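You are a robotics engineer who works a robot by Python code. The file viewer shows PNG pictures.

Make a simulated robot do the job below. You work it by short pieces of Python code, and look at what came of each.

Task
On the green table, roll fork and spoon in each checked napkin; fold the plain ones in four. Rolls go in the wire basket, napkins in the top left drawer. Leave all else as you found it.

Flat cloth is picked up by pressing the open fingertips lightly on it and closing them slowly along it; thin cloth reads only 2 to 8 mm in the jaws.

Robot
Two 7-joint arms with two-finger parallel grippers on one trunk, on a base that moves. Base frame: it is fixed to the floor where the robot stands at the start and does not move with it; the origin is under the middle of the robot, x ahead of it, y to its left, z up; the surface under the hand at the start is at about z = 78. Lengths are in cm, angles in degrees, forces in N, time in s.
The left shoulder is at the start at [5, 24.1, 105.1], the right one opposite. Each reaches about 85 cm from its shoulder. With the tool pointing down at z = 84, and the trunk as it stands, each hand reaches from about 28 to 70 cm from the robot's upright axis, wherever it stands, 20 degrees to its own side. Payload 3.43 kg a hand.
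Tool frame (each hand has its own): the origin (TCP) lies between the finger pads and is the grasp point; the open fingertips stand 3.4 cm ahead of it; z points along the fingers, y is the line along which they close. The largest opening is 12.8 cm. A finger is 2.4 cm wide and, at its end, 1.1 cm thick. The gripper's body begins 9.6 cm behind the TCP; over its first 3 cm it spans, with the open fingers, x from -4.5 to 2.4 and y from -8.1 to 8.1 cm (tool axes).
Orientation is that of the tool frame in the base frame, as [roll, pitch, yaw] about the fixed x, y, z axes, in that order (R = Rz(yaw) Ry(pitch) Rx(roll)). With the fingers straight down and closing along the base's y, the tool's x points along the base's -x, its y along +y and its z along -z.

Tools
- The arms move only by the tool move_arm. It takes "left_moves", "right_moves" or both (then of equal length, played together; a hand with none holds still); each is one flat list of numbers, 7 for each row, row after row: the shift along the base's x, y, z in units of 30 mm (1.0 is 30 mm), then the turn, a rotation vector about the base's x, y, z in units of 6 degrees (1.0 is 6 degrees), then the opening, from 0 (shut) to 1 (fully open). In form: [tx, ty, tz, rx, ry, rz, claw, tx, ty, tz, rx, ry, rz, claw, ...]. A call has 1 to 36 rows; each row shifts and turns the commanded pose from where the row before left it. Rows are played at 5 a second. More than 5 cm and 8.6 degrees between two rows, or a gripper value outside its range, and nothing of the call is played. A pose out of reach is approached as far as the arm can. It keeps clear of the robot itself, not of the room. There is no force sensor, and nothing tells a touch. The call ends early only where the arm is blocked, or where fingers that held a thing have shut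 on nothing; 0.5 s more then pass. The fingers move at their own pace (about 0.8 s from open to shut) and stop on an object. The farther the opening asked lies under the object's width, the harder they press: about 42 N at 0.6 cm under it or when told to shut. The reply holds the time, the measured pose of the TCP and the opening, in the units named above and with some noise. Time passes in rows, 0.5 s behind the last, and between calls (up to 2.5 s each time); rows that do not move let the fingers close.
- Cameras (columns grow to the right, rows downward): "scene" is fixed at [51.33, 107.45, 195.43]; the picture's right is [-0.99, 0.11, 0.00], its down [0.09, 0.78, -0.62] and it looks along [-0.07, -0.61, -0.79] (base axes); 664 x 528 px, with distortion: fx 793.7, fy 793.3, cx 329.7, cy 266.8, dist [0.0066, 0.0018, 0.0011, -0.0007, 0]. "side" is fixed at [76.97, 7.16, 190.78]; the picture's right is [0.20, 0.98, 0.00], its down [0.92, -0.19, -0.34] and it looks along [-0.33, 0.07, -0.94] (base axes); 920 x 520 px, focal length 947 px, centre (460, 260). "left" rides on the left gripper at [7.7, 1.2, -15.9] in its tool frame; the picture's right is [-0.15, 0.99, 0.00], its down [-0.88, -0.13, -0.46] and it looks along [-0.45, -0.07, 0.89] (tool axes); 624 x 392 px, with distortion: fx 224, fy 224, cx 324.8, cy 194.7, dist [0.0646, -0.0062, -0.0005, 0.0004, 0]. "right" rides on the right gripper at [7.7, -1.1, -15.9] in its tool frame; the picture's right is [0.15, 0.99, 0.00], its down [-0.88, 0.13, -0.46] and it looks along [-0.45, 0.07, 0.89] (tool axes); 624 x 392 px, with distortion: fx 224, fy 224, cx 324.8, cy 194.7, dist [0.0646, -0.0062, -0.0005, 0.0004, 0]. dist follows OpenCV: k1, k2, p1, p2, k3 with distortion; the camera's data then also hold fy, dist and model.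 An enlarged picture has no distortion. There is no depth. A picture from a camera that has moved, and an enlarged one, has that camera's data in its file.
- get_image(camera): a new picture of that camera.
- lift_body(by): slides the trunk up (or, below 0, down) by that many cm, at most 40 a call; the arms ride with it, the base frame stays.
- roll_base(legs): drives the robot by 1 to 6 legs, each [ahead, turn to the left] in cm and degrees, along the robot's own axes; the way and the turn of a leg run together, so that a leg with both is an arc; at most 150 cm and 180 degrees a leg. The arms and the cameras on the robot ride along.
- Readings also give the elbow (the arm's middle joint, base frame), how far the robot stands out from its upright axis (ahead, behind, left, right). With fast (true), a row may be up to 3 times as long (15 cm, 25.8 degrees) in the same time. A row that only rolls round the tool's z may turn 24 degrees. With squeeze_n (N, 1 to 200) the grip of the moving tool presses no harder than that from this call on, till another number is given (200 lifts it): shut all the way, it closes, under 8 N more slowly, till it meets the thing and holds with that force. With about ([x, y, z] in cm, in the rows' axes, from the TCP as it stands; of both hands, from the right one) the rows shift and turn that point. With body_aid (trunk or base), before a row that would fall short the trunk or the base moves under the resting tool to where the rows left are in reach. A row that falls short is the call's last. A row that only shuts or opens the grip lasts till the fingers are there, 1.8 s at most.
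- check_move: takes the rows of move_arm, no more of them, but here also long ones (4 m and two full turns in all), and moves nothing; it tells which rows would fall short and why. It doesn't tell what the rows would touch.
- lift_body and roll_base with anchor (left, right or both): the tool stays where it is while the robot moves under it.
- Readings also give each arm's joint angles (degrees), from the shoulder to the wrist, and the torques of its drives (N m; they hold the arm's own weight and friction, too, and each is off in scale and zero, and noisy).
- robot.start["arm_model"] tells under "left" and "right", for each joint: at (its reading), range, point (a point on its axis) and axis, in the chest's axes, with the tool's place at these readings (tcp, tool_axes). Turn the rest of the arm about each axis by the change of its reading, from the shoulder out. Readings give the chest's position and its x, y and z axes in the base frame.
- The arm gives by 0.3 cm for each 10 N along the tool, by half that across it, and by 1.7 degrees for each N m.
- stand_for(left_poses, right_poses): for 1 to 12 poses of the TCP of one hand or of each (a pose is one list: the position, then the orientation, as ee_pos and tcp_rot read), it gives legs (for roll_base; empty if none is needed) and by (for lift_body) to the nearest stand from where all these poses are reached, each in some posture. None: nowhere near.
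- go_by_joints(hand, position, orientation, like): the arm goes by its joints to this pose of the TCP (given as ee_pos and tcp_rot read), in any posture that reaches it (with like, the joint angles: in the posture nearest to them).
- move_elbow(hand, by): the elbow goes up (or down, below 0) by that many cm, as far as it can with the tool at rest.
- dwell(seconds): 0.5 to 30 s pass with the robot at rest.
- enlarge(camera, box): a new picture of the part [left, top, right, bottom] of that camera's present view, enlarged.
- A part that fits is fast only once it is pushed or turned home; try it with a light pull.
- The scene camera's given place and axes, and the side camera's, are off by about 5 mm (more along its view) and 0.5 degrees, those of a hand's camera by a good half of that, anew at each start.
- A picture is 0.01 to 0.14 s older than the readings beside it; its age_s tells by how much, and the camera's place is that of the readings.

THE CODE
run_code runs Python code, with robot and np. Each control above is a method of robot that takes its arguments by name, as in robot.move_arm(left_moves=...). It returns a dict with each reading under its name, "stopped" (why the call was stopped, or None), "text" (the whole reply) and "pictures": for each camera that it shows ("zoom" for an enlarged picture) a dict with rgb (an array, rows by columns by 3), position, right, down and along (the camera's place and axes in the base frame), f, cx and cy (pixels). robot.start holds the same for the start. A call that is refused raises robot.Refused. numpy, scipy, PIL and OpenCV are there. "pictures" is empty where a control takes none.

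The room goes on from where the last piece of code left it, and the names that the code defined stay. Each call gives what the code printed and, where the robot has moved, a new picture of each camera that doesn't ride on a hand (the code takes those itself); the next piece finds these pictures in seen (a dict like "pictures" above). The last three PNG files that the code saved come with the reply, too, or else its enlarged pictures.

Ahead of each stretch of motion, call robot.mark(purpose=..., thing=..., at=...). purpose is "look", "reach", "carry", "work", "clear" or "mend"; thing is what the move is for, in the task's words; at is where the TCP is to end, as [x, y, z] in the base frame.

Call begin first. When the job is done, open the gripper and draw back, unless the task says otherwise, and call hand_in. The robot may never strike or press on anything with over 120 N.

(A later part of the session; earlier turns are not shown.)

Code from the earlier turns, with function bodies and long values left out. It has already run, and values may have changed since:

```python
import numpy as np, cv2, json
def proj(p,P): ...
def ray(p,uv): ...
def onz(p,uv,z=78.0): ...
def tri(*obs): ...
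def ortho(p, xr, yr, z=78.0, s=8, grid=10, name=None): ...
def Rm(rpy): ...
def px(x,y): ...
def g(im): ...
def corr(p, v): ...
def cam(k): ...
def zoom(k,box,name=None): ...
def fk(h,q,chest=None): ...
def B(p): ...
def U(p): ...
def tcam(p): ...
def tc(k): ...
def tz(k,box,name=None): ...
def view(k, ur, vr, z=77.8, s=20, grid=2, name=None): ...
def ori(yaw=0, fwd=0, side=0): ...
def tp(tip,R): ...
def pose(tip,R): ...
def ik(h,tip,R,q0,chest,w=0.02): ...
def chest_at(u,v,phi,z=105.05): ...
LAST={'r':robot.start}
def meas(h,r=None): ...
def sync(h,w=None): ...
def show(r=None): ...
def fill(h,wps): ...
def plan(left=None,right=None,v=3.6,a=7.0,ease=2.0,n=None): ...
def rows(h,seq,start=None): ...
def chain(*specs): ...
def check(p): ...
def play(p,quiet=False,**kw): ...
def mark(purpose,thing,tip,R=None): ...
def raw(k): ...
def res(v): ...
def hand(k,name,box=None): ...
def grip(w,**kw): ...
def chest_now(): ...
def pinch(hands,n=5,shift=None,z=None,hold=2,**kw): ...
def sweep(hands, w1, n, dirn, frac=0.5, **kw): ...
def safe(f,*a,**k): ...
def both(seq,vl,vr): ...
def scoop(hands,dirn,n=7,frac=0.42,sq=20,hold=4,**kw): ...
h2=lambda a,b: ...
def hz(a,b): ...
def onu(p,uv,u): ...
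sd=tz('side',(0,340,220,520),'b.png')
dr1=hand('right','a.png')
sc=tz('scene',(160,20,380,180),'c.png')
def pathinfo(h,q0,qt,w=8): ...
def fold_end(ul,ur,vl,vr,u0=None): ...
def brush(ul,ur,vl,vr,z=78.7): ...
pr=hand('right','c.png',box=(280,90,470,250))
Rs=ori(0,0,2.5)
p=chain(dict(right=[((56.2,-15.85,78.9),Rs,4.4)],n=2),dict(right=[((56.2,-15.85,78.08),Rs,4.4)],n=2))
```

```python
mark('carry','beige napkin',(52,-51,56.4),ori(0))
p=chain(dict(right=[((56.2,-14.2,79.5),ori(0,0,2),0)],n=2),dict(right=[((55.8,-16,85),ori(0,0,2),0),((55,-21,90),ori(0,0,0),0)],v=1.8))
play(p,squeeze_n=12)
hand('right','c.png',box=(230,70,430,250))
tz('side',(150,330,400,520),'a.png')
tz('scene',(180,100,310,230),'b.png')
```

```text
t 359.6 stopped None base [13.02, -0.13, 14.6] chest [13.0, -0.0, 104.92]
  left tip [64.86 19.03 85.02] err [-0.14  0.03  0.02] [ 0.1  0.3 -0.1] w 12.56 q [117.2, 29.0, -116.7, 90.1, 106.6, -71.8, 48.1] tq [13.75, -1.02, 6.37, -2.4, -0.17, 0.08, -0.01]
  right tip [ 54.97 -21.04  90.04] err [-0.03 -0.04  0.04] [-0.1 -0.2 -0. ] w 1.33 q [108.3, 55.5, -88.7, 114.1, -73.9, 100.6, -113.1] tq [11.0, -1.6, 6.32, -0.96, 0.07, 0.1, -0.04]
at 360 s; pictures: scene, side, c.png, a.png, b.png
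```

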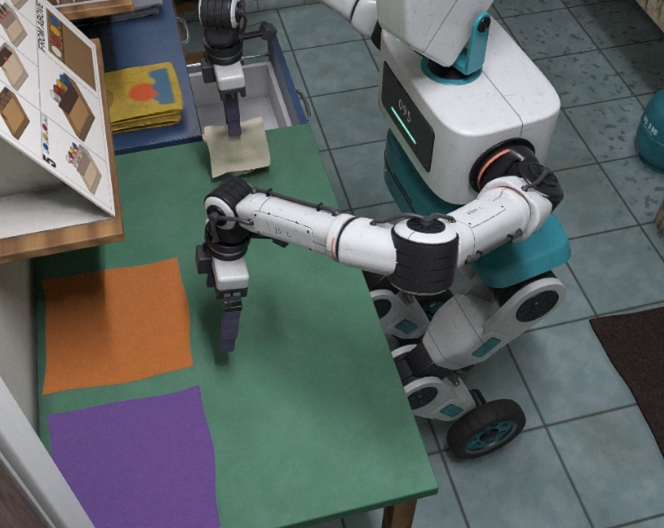

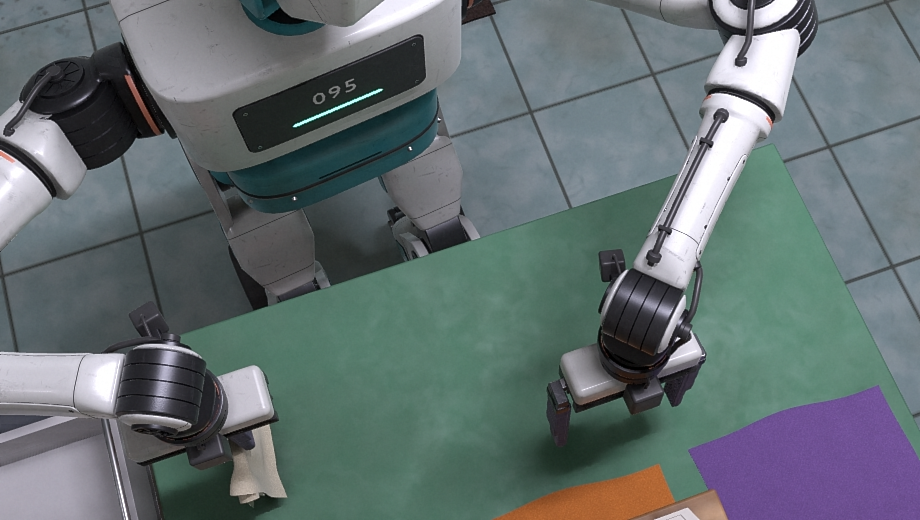

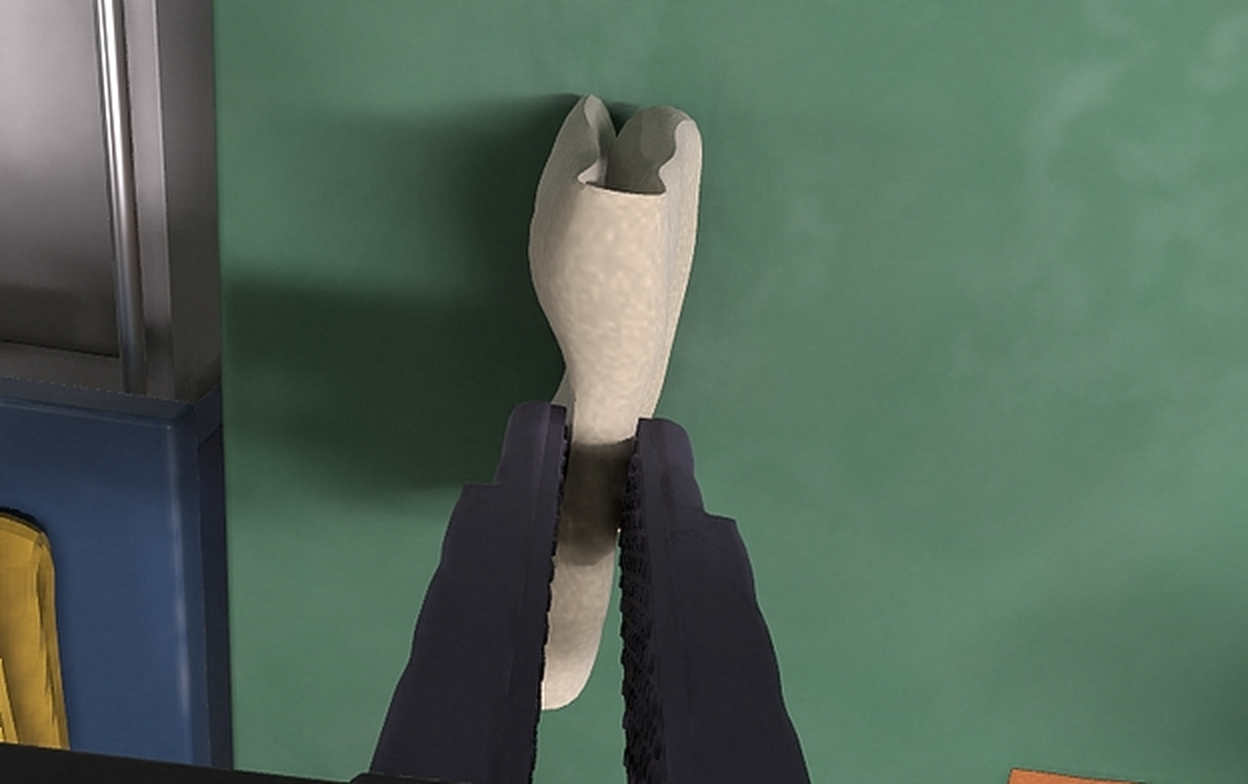

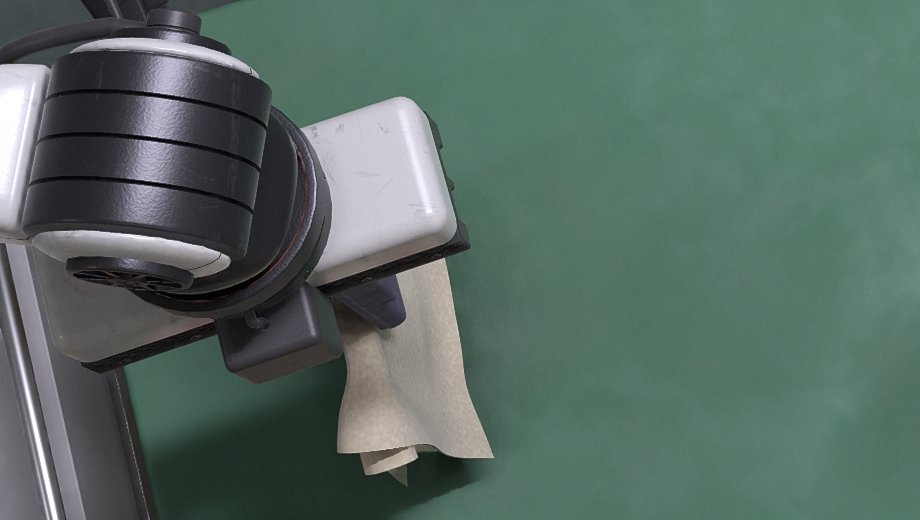

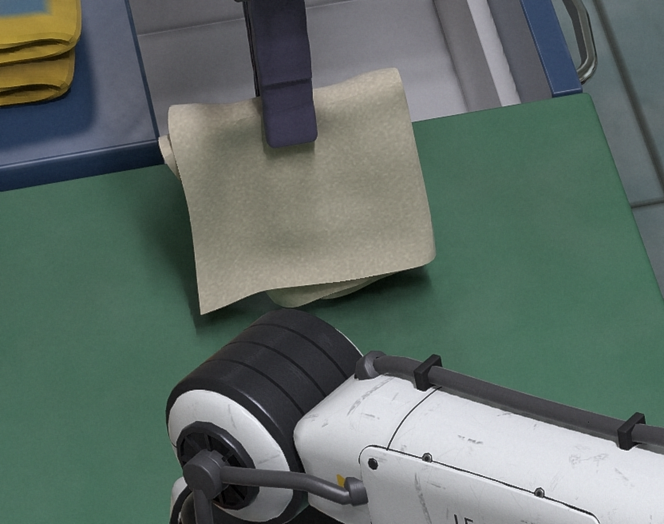

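```python
S6=ori(0,0,6)
wp1=[((53.5,-32,90.5),ori(0,0,2),0),((52,-41,88),ori(0,0,5),0),((51.7,-43.6,78),S6,0),((51.7,-43.8,67.5),S6,0)]
wp2=[((51.7,-45.0,65.3),S6,0),((51.7,-47.8,63.2),S6,0),((51.7,-50.3,60.5),S6,0),((51.7,-51.8,58),ori(0,0,4),0),((51.7,-52.6,56.6),ori(0,0,2),0)]
wp3=[((51.7,-56,56.5),ori(0,0,0),0),((51.7,-55,66),ori(0,0,0),0),((52,-49,82),ori(0,0,0),0),((54,-30,87),ori(-20,0,0),0)]
p=chain(dict(right=wp1,v=4.5),dict(right=wp2,v=4),dict(right=wp3,v=4.8))
print(check(p))
ch=chest_now(); q=np.array(LAST['r']['right_joint angles'])
for t,R_,w in wp1+wp2+wp3:
    q,e=ik('right',np.array(t,float),R_,q,ch); print(t,q.round(0),round(e,3))
```

```text
check: 34 rows; right hand would fall short: row 16, 20 (row 16: joint 7 at its end (1 is at the shoulder); short by 0.9 cm and 0.0 degrees; another posture of the arm reaches the last pose; with body_aid the robot looks for a place from which the rows are in reach)
right hand would fall short: row 16, 20 (row 16: joint 7 at its end (1 is at the shoulder); short by 0.9 cm and 0.0 degrees; another posture of the arm reaches the last pose; with body_aid the robot looks for a place from which the rows are in reach)
(53.5, -32, 90.5) [ 109.   75.  -88.  115.  -75.  105. -130.] 0.0
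(52, -41, 88) [ 108.   90.  -89.  112.  -78.  105. -149.] 0.0
(51.7, -43.6, 78) [ 100.   96.  -99.  112.  -85.   89. -157.] 0.0
(51.7, -43.8, 67.5) [  90.   92. -110.  108.  -90.   69. -159.] 0.0
(51.7, -45.0, 65.3) [  88.   92. -112.  105.  -90.   65. -161.] 0.0
(51.7, -47.8, 63.2) [  86.   91. -114.   99.  -88.   61. -168.] 0.0
(51.7, -50.3, 60.5) [  62.   89.  -94.   93.  -87.   57. -171.] 0.61
(51.7, -51.8, 58) [  42.   87.  -77.   90.  -89.   54. -171.] 0.697
(51.7, -52.6, 56.6) [  48.   85.  -86.   87.  -90.   52. -171.] 0.363
(51.7, -56, 56.5) [  72.   85. -112.   85.  -90.   50. -171.] 1.287
(51.7, -55, 66) [  55.   94.  -79.   95.  -91.   66. -171.] 0.711
(52, -49, 82) [  67.   97.  -62.  107.  -86.   94. -162.] 0.0
(54, -30, 87) [  81.   70.  -61.  118.  -83.  109. -105.] 0.001
at 361 s; pictures: scene, side
```

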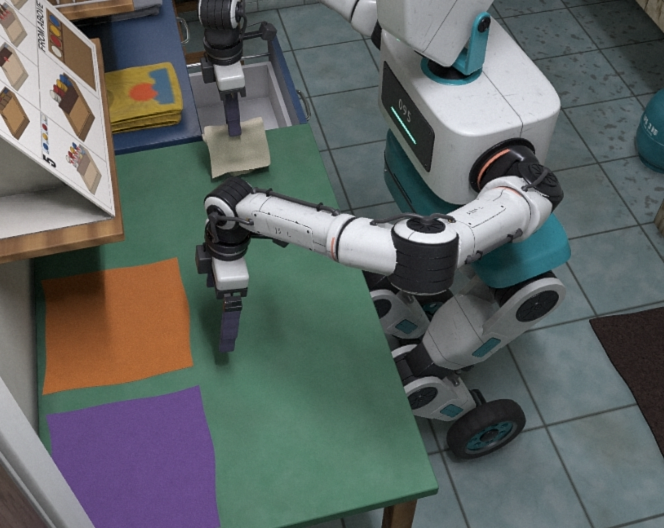

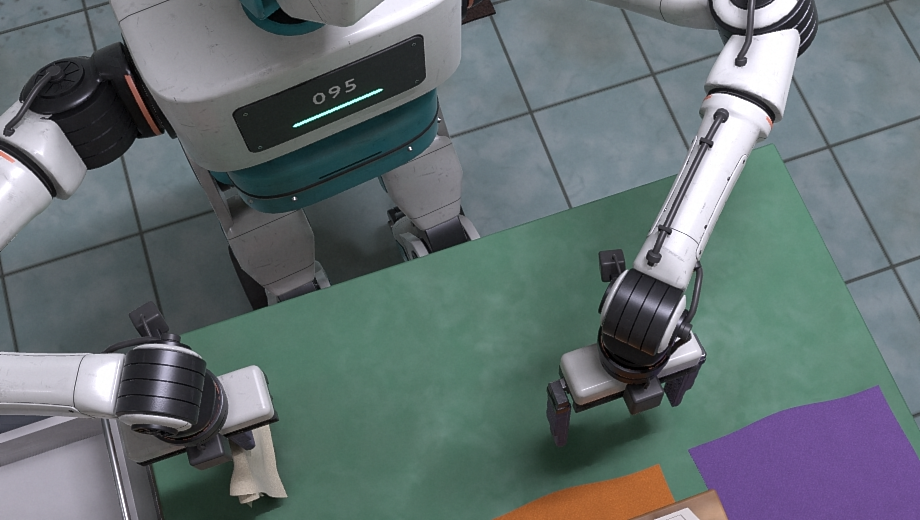

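```python
def Y(s=0,f=0): return ori(-180,f,s)
print(Y(-6)[:,2].round(2), Y(-6)[:,0].round(2))
wp1=[((52.5,-34,90.5),ori(-55),0),((50,-50,89),ori(-115),0),((48.7,-63,83),ori(-170,0,-3),0),((48.6,-66.5,76),Y(-6),0)]
wp2=[((48.6,-66.8,67.5),Y(-6),0),((48.6,-65.6,65.3),Y(-6),0),((48.6,-62.8,63.2),Y(-6),0),((48.6,-60.3,60.5),Y(-6),0),((48.6,-58.8,58),Y(-4),0),((48.6,-58.0,56.6),Y(-2),0)]
wp3=[((48.6,-54.7,56.5),Y(),0),((48.6,-54.7,68),Y(),0),((50,-50,84),ori(-165),0),((55,-30,87),ori(-130),0),((58,0,84),ori(-90),0)]
p=chain(dict(right=wp1,v=4.8,a=8.4))
print(check(p))
ch=chest_now(); q=np.array(LAST['r']['right_joint angles'])
for t,R_,w in wp1+wp2+wp3:
    q,e=ik('right',np.array(t,float),R_,q,ch); print(t,q.round(0),round(e,3))
try:
    p2=chain(dict(right=wp1+wp2+wp3,v=10,a=20))
    print(check(p2))
except Exception as e: print('err',e)
```

```text
[-0.   -0.1  -0.99] [ 1.  0. -0.]
check: 26 rows; every row is in reach
every row is in reach
(52.5, -34, 90.5) [112.  78. -89. 117. -76. 107. -77.] 0.0
(50, -50, 89) [111.  96. -88. 106. -86. 112. -48.] 0.0
(48.7, -63, 83) [107. 102. -94.  89. -97. 102. -17.] 0.0
(48.6, -66.5, 76) [ 103.  103. -103.   85.  -99.   88.  -11.] 0.0
(48.6, -66.8, 67.5) [  98.  100. -116.   81.  -95.   71.  -10.] 0.0
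(48.6, -65.6, 65.3) [  96.   98. -119.   82.  -94.   66.   -7.] 0.0
(48.6, -62.8, 63.2) [  95.   97. -122.   87.  -96.   63.   -1.] 0.0
(48.6, -60.3, 60.5) [  92.   95. -125.   89.  -97.   57.    5.] 0.0
(48.6, -58.8, 58) [  90.   91. -129.   88.  -93.   52.    6.] 0.0
(48.6, -58.0, 56.6) [  88.   89. -130.   86.  -89.   48.    3.] 0.0
(48.6, -54.7, 56.5) [  88.   89. -130.   90.  -90.   48.    8.] 0.0
(48.6, -54.7, 68) [  95.  102. -112.  101.  -94.   73.    7.] 0.0
(50, -50, 84) [107.  99. -93. 108. -88. 104.   1.] 0.0
(55, -30, 87) [106.  71. -91. 116. -79. 100.   3.] 0.0
(58, 0, 84) [ 99.  18. -90.  91. -81.  92. -10.] 0.001
check: 55 rows; every row is in reach
every row is in reach
at 361 s; pictures: scene, side
```

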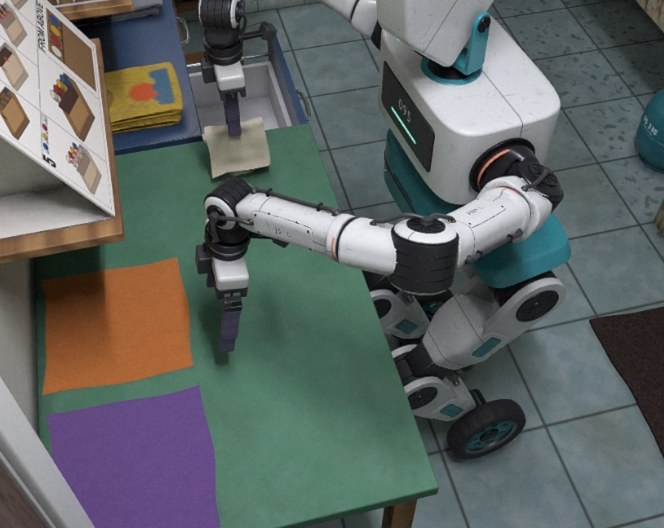

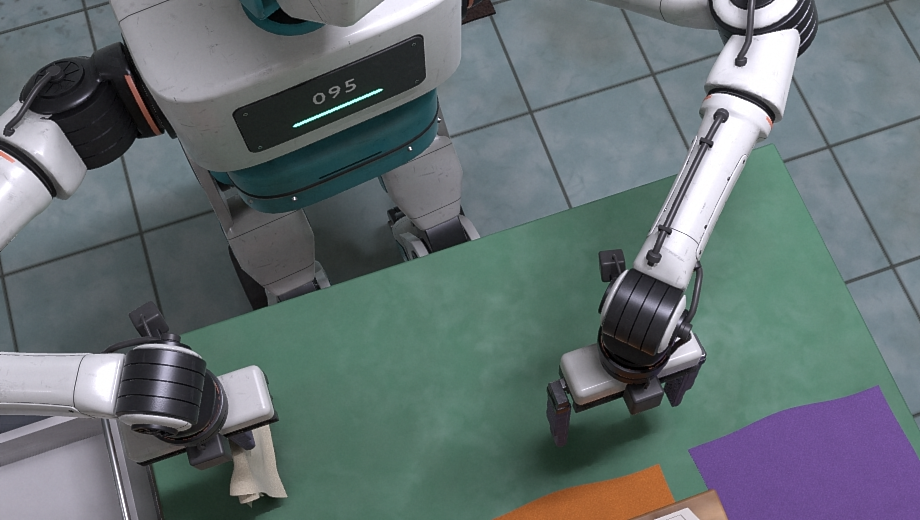

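```python
mark('carry','beige napkin',(48.6,-58,56.6),Y(-2))
play(p,squeeze_n=12)
print(LAST['r']['right_elbow'])
dr2=hand('right','c.png')
sc2=tz('scene',(160,0,380,170),'a.png')
b=ortho(dr2,(34,70),(-78,-34),55.8,20,2,'b.png')
```

```text
t 366.7 stopped None base [13.02, -0.13, 14.6] chest [13.0, 0.0, 105.01]
  left tip [64.86 19.03 85.03] err [-0.14  0.03  0.03] [ 0.1  0.3 -0.1] w 12.56 q [117.1, 29.0, -116.7, 90.1, 106.5, -71.7, 48.2] tq [13.77, -0.89, 6.43, -2.56, -0.17, 0.08, 0.01]
  right tip [ 48.51 -66.49  75.93] err [-0.09  0.01 -0.07] [0.2 0.3 0.1] w 0.22 q [103.7, 102.8, -104.0, 84.8, -98.7, 88.3, -10.9] tq [3.63, -3.36, 7.28, 0.83, -0.18, 0.08, -0.02]
[27.2, -52.9, 103.4]
at 367 s; pictures: scene, side, c.png, a.png, b.png
```

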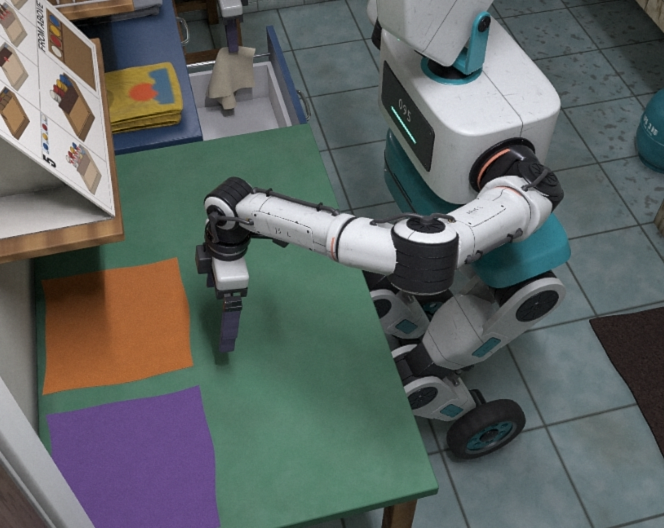

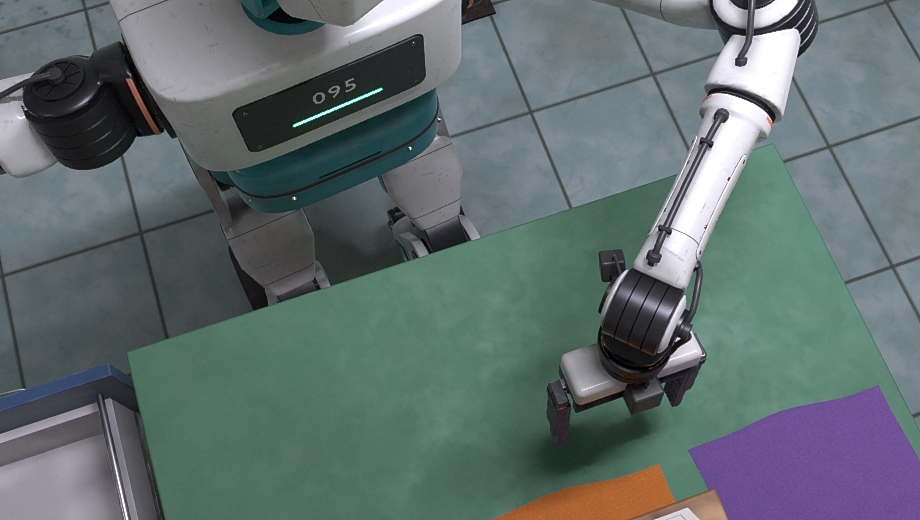

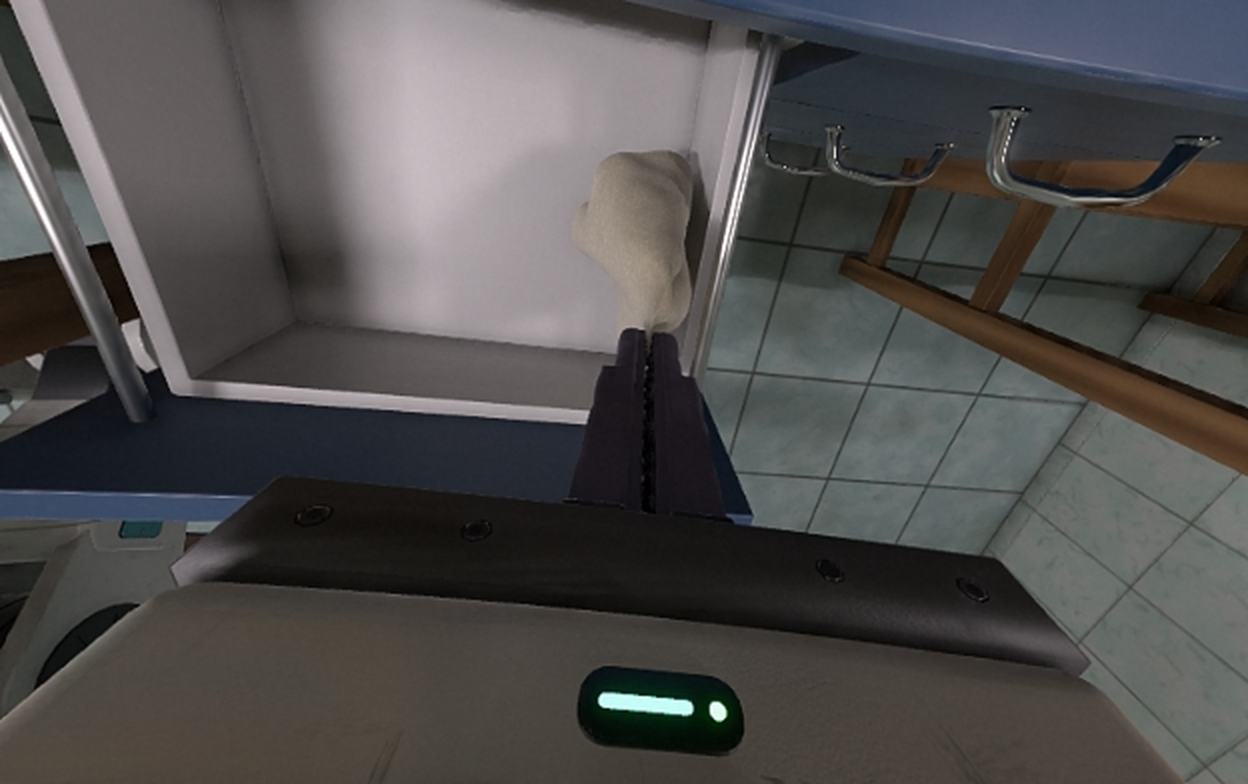

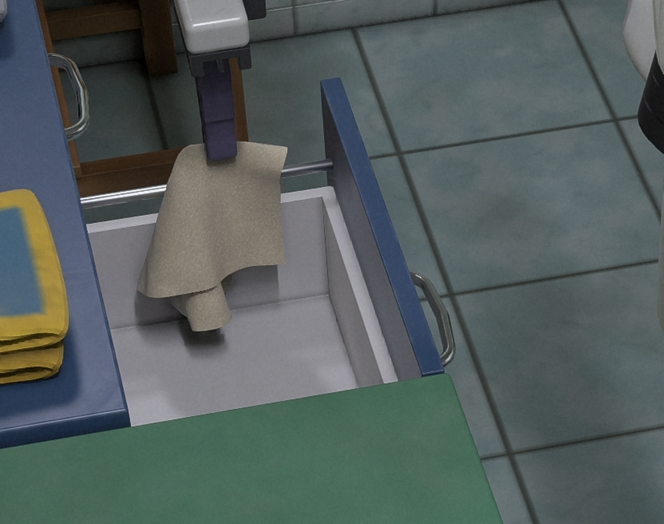

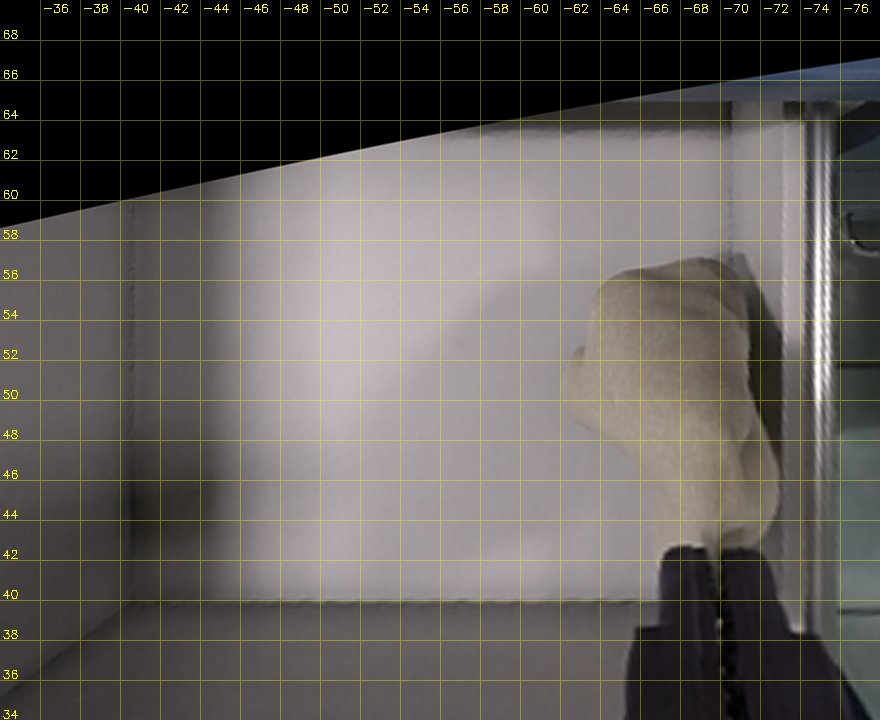

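```python
z1=tz('scene',(190,30,280,120),'a.png')
z2=hand('right','b.png',box=(270,60,380,190))
print(onz(z1,(330,480),57))
```

```text
[ 50.10865721 -64.89869973  57.        ]
at 367 s; pictures: a.png, b.png
```

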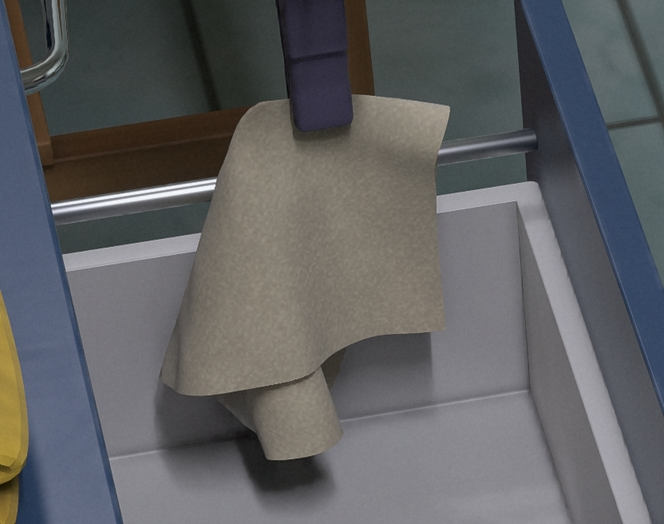

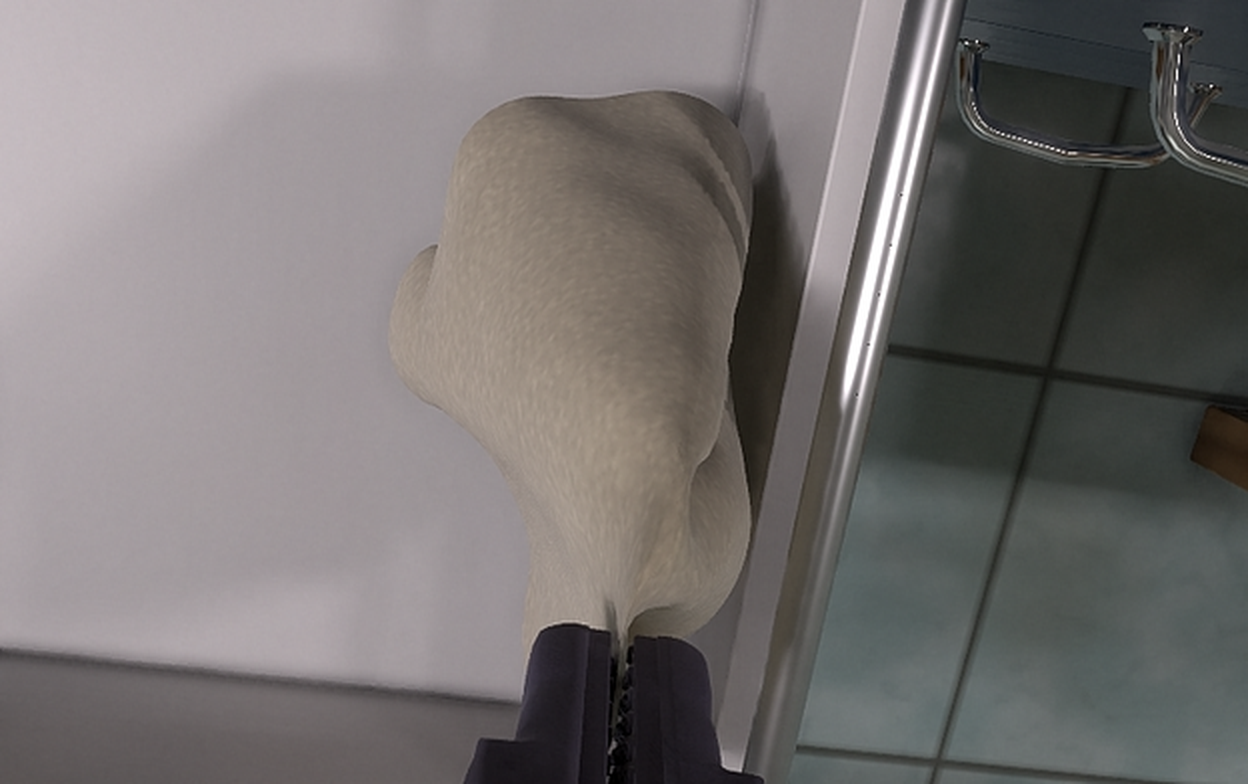

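```python
mark('mend','beige napkin',(60,-10,101),Y())
p=chain(dict(right=[((48.6,-64.5,85),Y(-3),0),((50,-56,96),Y(),0),((53,-42,101.5),Y(),0),((60,-10,101.5),Y(),0)],v=3.2))
print(check(p))
p2=chain(dict(right=[((48.6,-64.5,85),Y(-3),0),((50,-56,96),Y(),0),((53,-42,101.5),Y(),0),((60,-10,101.5),Y(),0),((60,5,80),Y(),0),((45,5,80),Y(),0)],v=10))
print(check(p2))
play(p,squeeze_n=25)
print(LAST['r']['right_elbow'])
tz('side',(230,330,500,520),'a.png')
tz('scene',(160,60,310,260),'b.png')
hand('right','c.png')
```

```text
check: 25 rows; right hand would fall short: row 24, 25 (row 24: joint 2 at its end (1 is at the shoulder); short by 2.0 cm and 0.0 degrees; another posture of the arm reaches the last pose; with body_aid the robot looks for a place from which the rows are in reach)
right hand would fall short: row 24, 25 (row 24: joint 2 at its end (1 is at the shoulder); short by 2.0 cm and 0.0 degrees; another posture of the arm reaches the last pose; with body_aid the robot looks for a place from which the rows are in reach)
check: 35 rows; right hand would fall short: row 21, 22, 23, 24, 25, 26, 27, 28, 29 (row 21: joint 2 at its end (1 is at the shoulder); short by 0.7 cm and 0.0 degrees; another posture of the arm reaches the last pose; with body_aid the robot looks for a place from which the rows are in reach)
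right hand would fall short: row 21, 22, 23, 24, 25, 26, 27, 28, 29 (row 21: joint 2 at its end (1 is at the shoulder); short by 0.7 cm and 0.0 degrees; another posture of the arm reaches the last pose; with body_aid the robot looks for a place from which the rows are in reach)
t 373.0 stopped None base [13.02, -0.13, 14.6] chest [13.0, 0.01, 104.87]
  left tip [64.87 19.02 85.  ] err [-0.13  0.02 -0.  ] [ 0.1  0.3 -0.1] w 12.56 q [117.2, 29.0, -116.7, 90.0, 106.7, -71.8, 48.1] tq [13.91, -0.26, 6.76, -2.56, -0.18, 0.11, 0.0]
  right tip [ 59.42 -12.84 101.46] err [-0.58 -2.84 -0.04] [ 0.   0.2 -0.1] w 0.18 q [-61.1, 146.8, 92.4, 86.7, -65.6, 108.9, 65.1] tq [12.6, 1.12, 5.73, -1.94, 0.09, -0.09, -0.04]
[50.7, -30.8, 118.0]
at 374 s; pictures: scene, side, a.png, b.png, c.png
```

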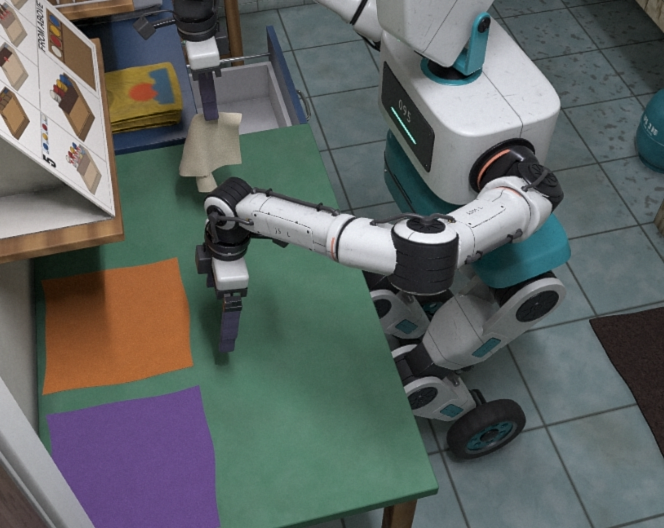

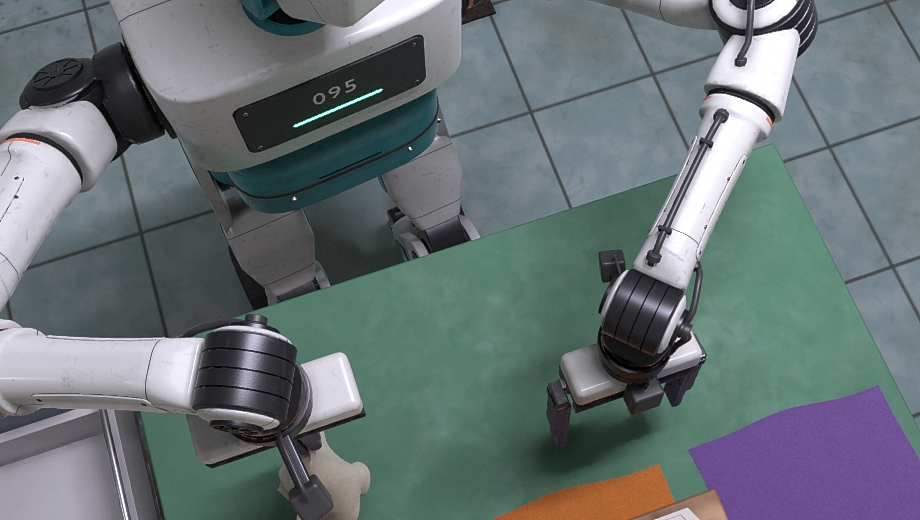

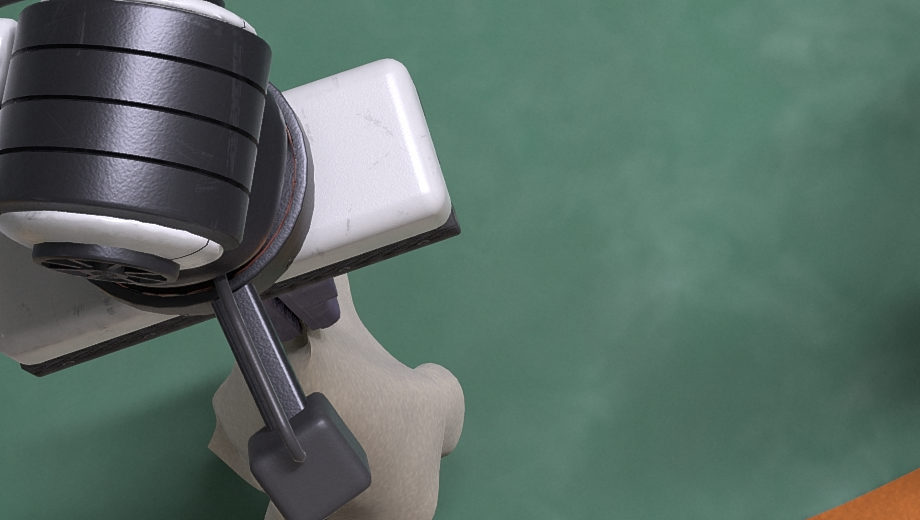

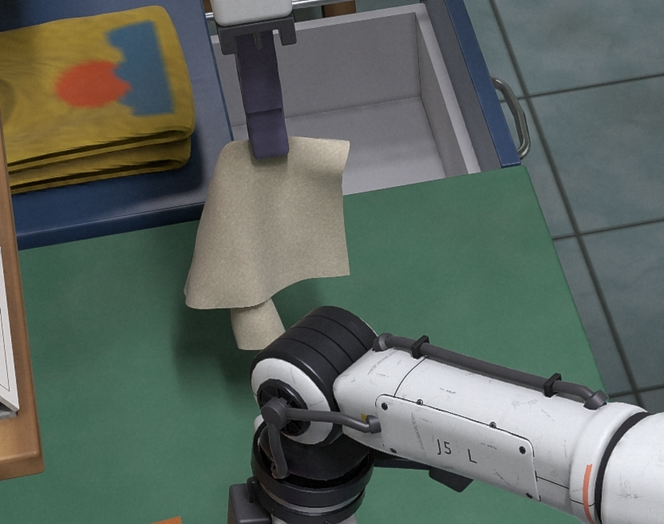

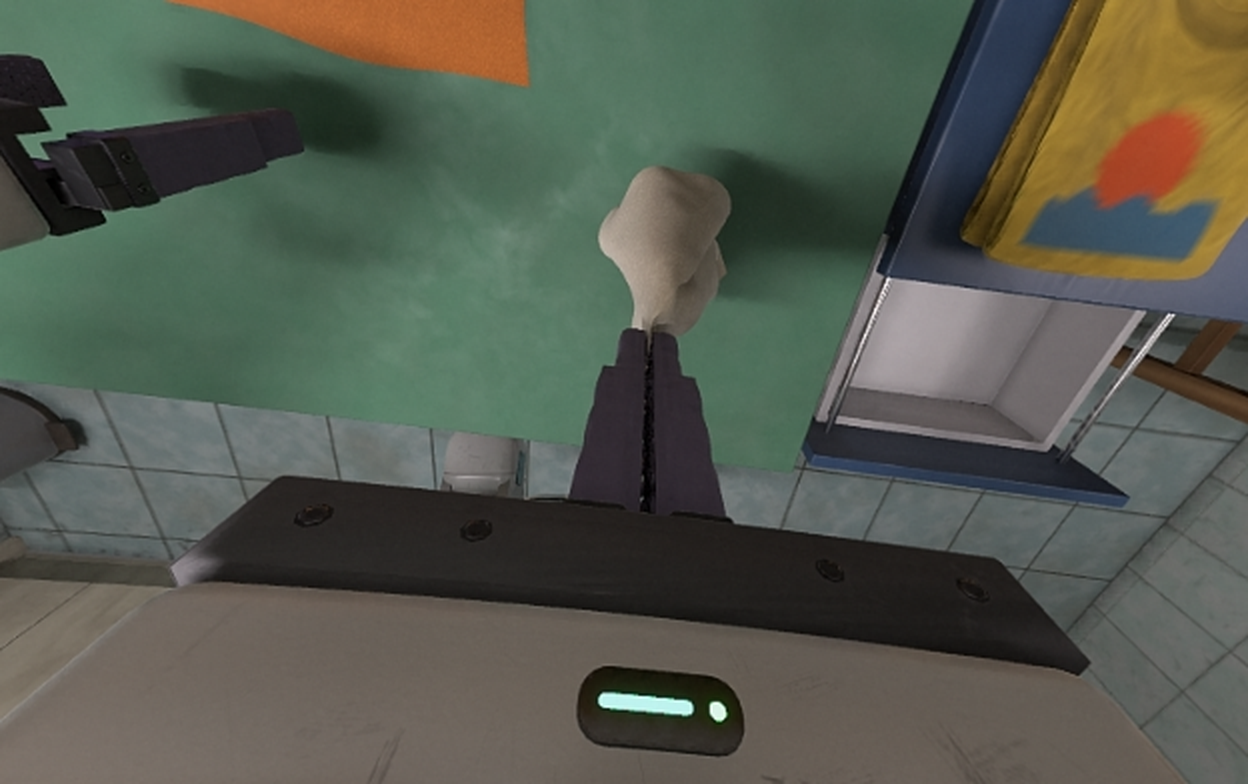

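```python
sync('right',0)
def go(p,quiet=False,**kw):
    c=check(p)
    if 'every row is in reach' not in str(c):
        print('NOT PLAYED'); raise RuntimeError(str(c)[:200])
    return play(p,quiet=quiet,**kw)
pl=hand('left','a.png')
z1=tz('scene',(170,100,260,200),'b.png')
z2=tz('side',(260,420,390,520),'c.png')
```

```text
at 375 s; pictures: a.png, b.png, c.png
```

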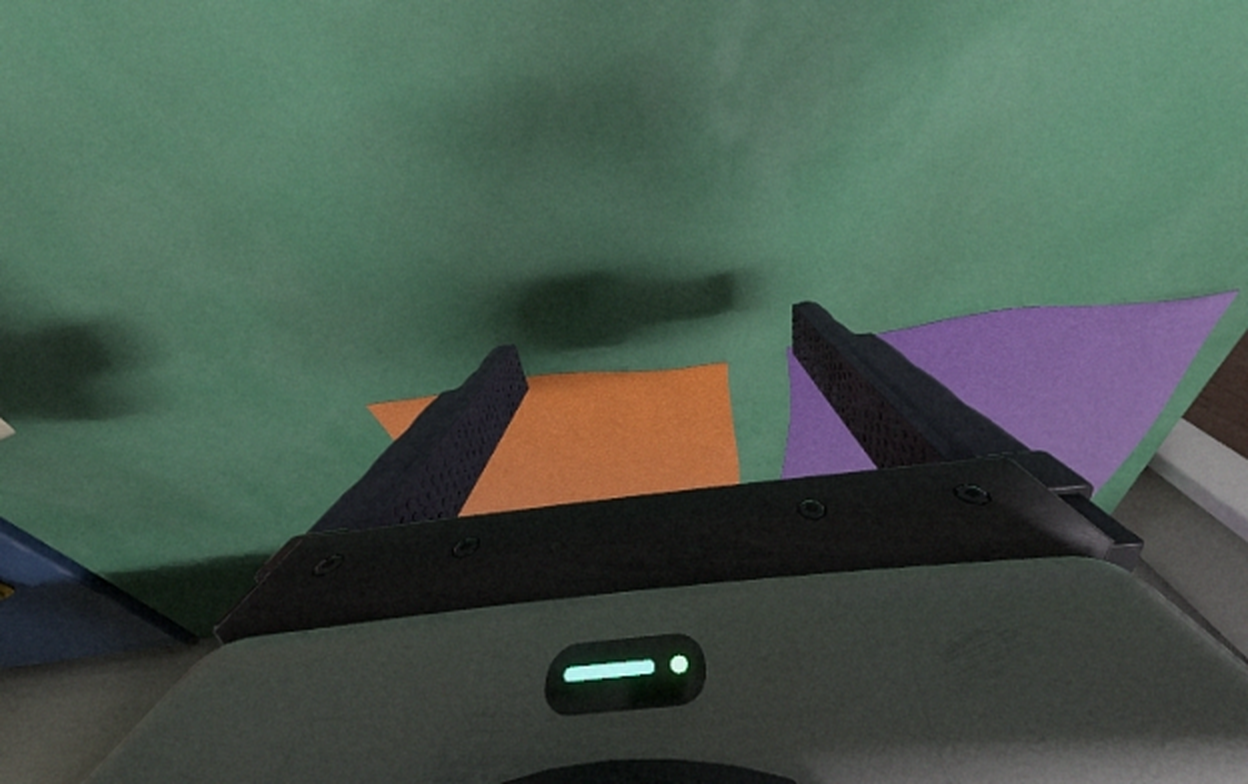

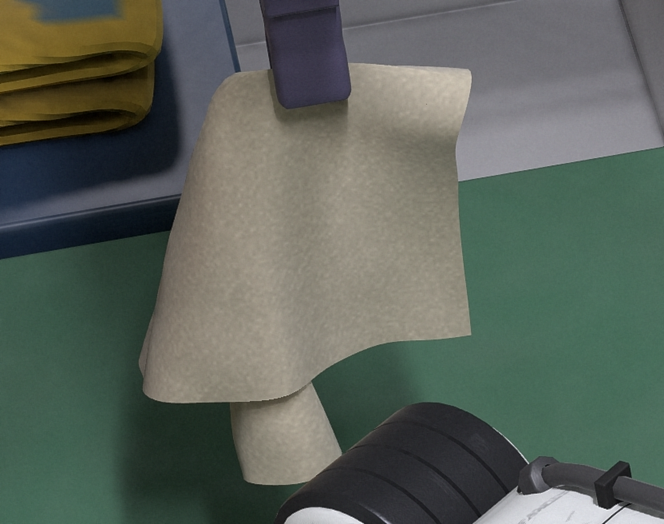

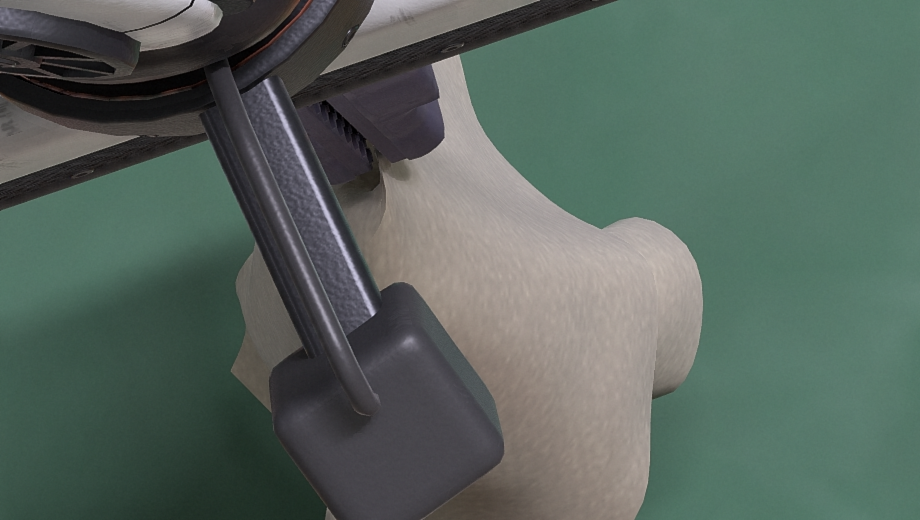

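```python
RH=ori(-90,0,-85)
print(RH.round(2))
mark('mend','beige napkin',(60.3,-8.3,93),RH)
Pr=(59.4,-13.2,101.5)
p=chain(dict(left=[((63,14,90),ori(-35,5,-25),8),((61,7,93),ori(-70,2,-60),5),((60.3,1.5,93.5),RH,3.4)],
             right=[(Pr,ori(-210),0),(Pr,ori(-240),0),(Pr,ori(-270),0)],v=2.5,a=8.3))
go(p,squeeze_n=25)
print(LAST['r']['left_elbow'])
pl=hand('left','a.png')
z1=tz('scene',(170,110,280,230),'b.png')
z2=tz('side',(250,380,480,520),'c.png')
```

```text
[[-0.    1.   -0.  ]
 [ 0.09 -0.   -1.  ]
 [-1.   -0.   -0.09]]
check: 18 rows; every row is in reach
t 379.0 stopped None base [13.02, -0.13, 14.6] chest [12.99, 0.0, 104.89]
  left tip [60.2   1.57 93.53] err [-0.1   0.07  0.03] [-0.  -0.2  0.4] w 3.56 q [58.1, 39.9, -59.3, 89.1, 144.5, -56.8, -77.5] tq [13.33, 2.16, 6.52, 2.65, 0.77, 0.3, 0.02]
  right tip [ 59.34 -13.18 101.52] err [-0.06  0.02  0.02] [ 0.  -0.3 -0. ] w 0.18 q [-51.9, 146.7, 79.3, 87.6, -59.0, 101.9, 151.4] tq [12.9, 1.6, 5.69, -2.34, -0.04, 0.04, -0.05]
[27.9, 48.1, 92.6]
at 379 s; pictures: scene, side, a.png, b.png, c.png
```

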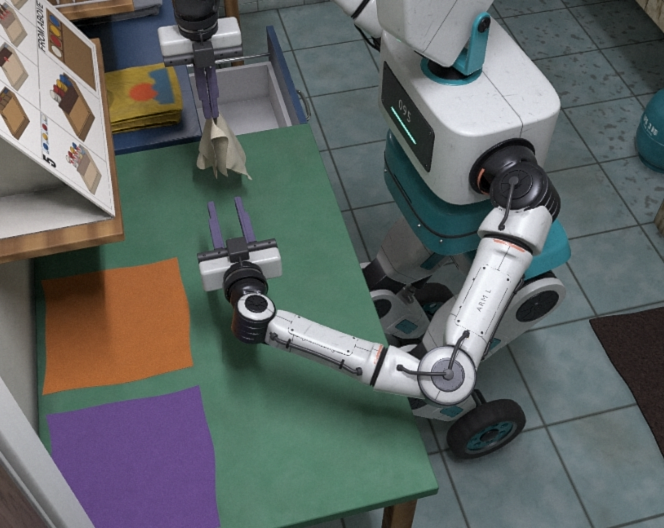

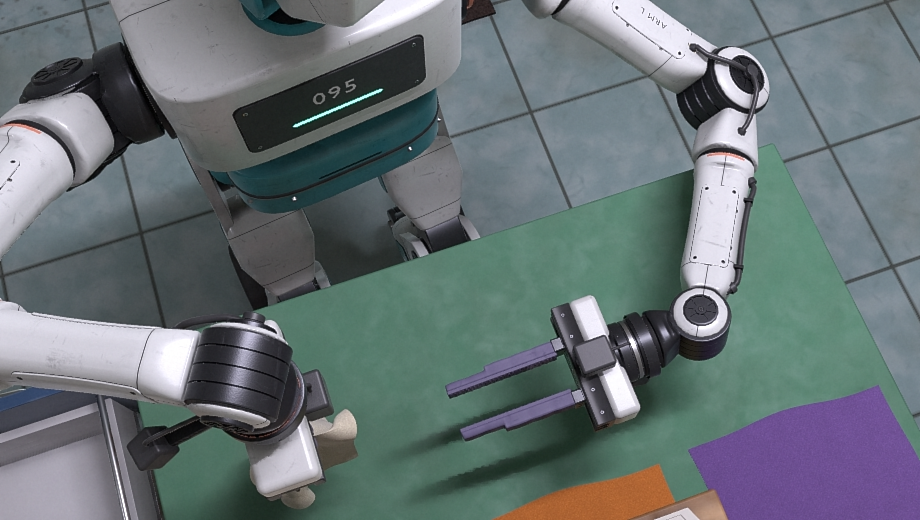

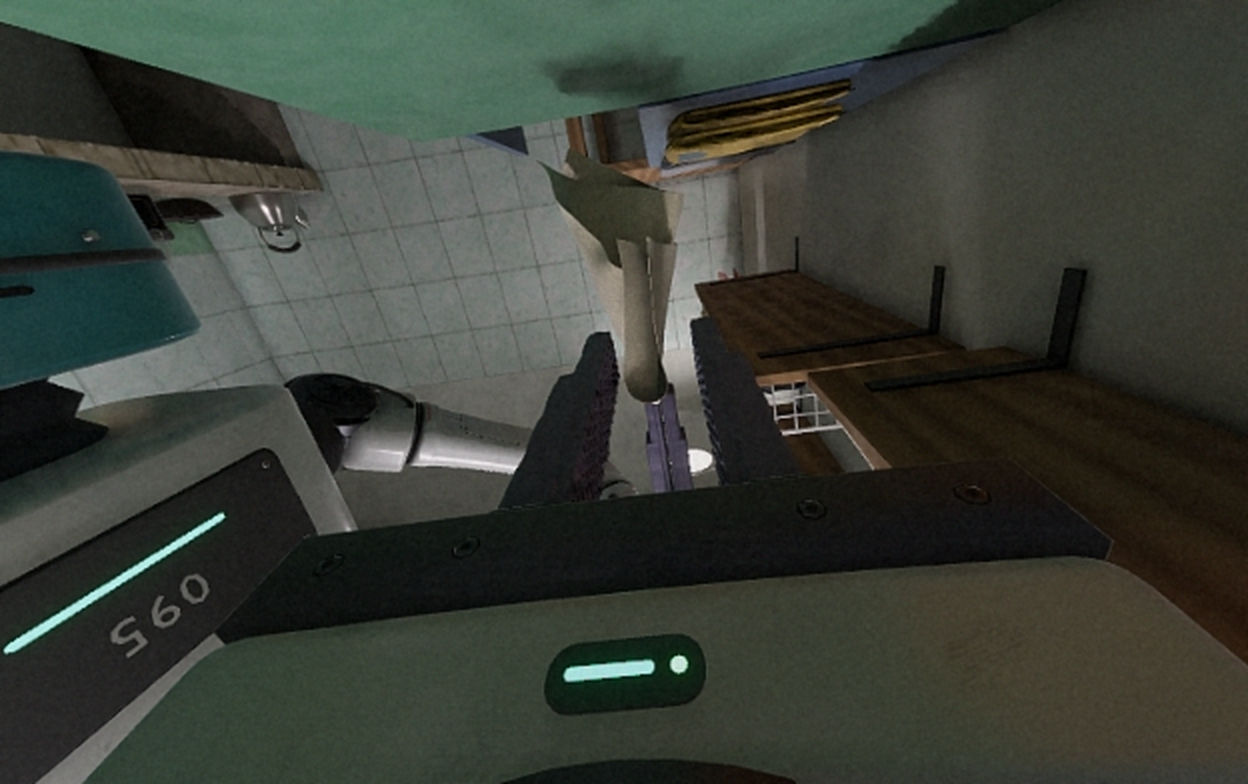

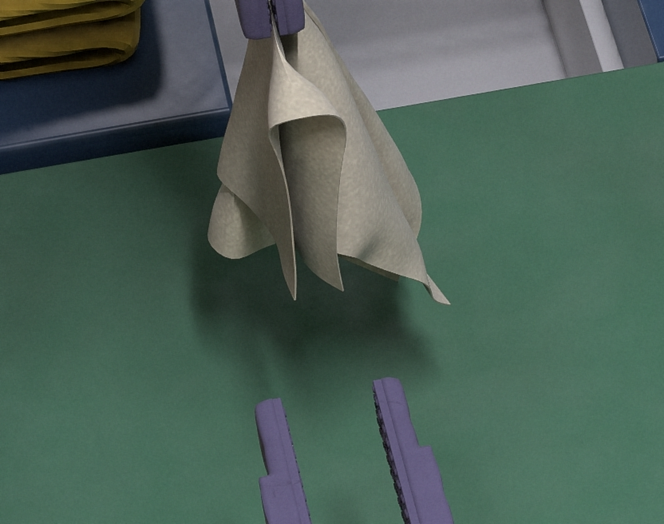

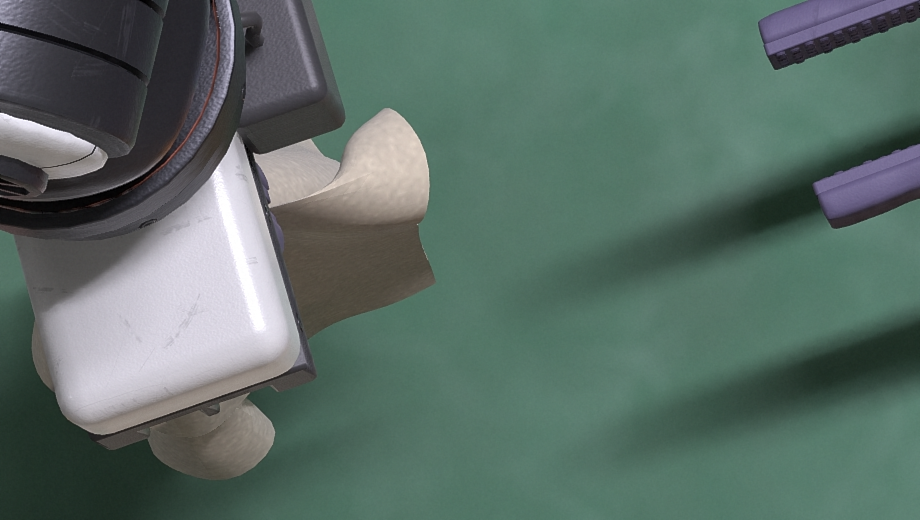

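```python
zl=hand('left','a.png',box=(270,65,370,215))
print(zl['rgb'].shape)
print('A',tri((z1,(295,299)),(z2,(434,282))), tri((z1,(295,299)),(pl,h2(648,238))))
print('B',tri((z1,(343,291)),(pl,h2(617,240))))
print('C',tri((z1,(450,303)),(pl,h2(540,160))))
```

```text
(388, 624, 3)
A (array([60.33, -9.31, 88.94]), [0.05, 0.05]) (array([60.35, -8.96, 89.3 ]), [0.05, 0.05])
B (array([58.29, -9.12, 89.12]), [0.09, 0.09])
C (array([ 53.49, -12.97,  83.49]), [0.26, 0.26])
at 379 s; pictures: a.png
```

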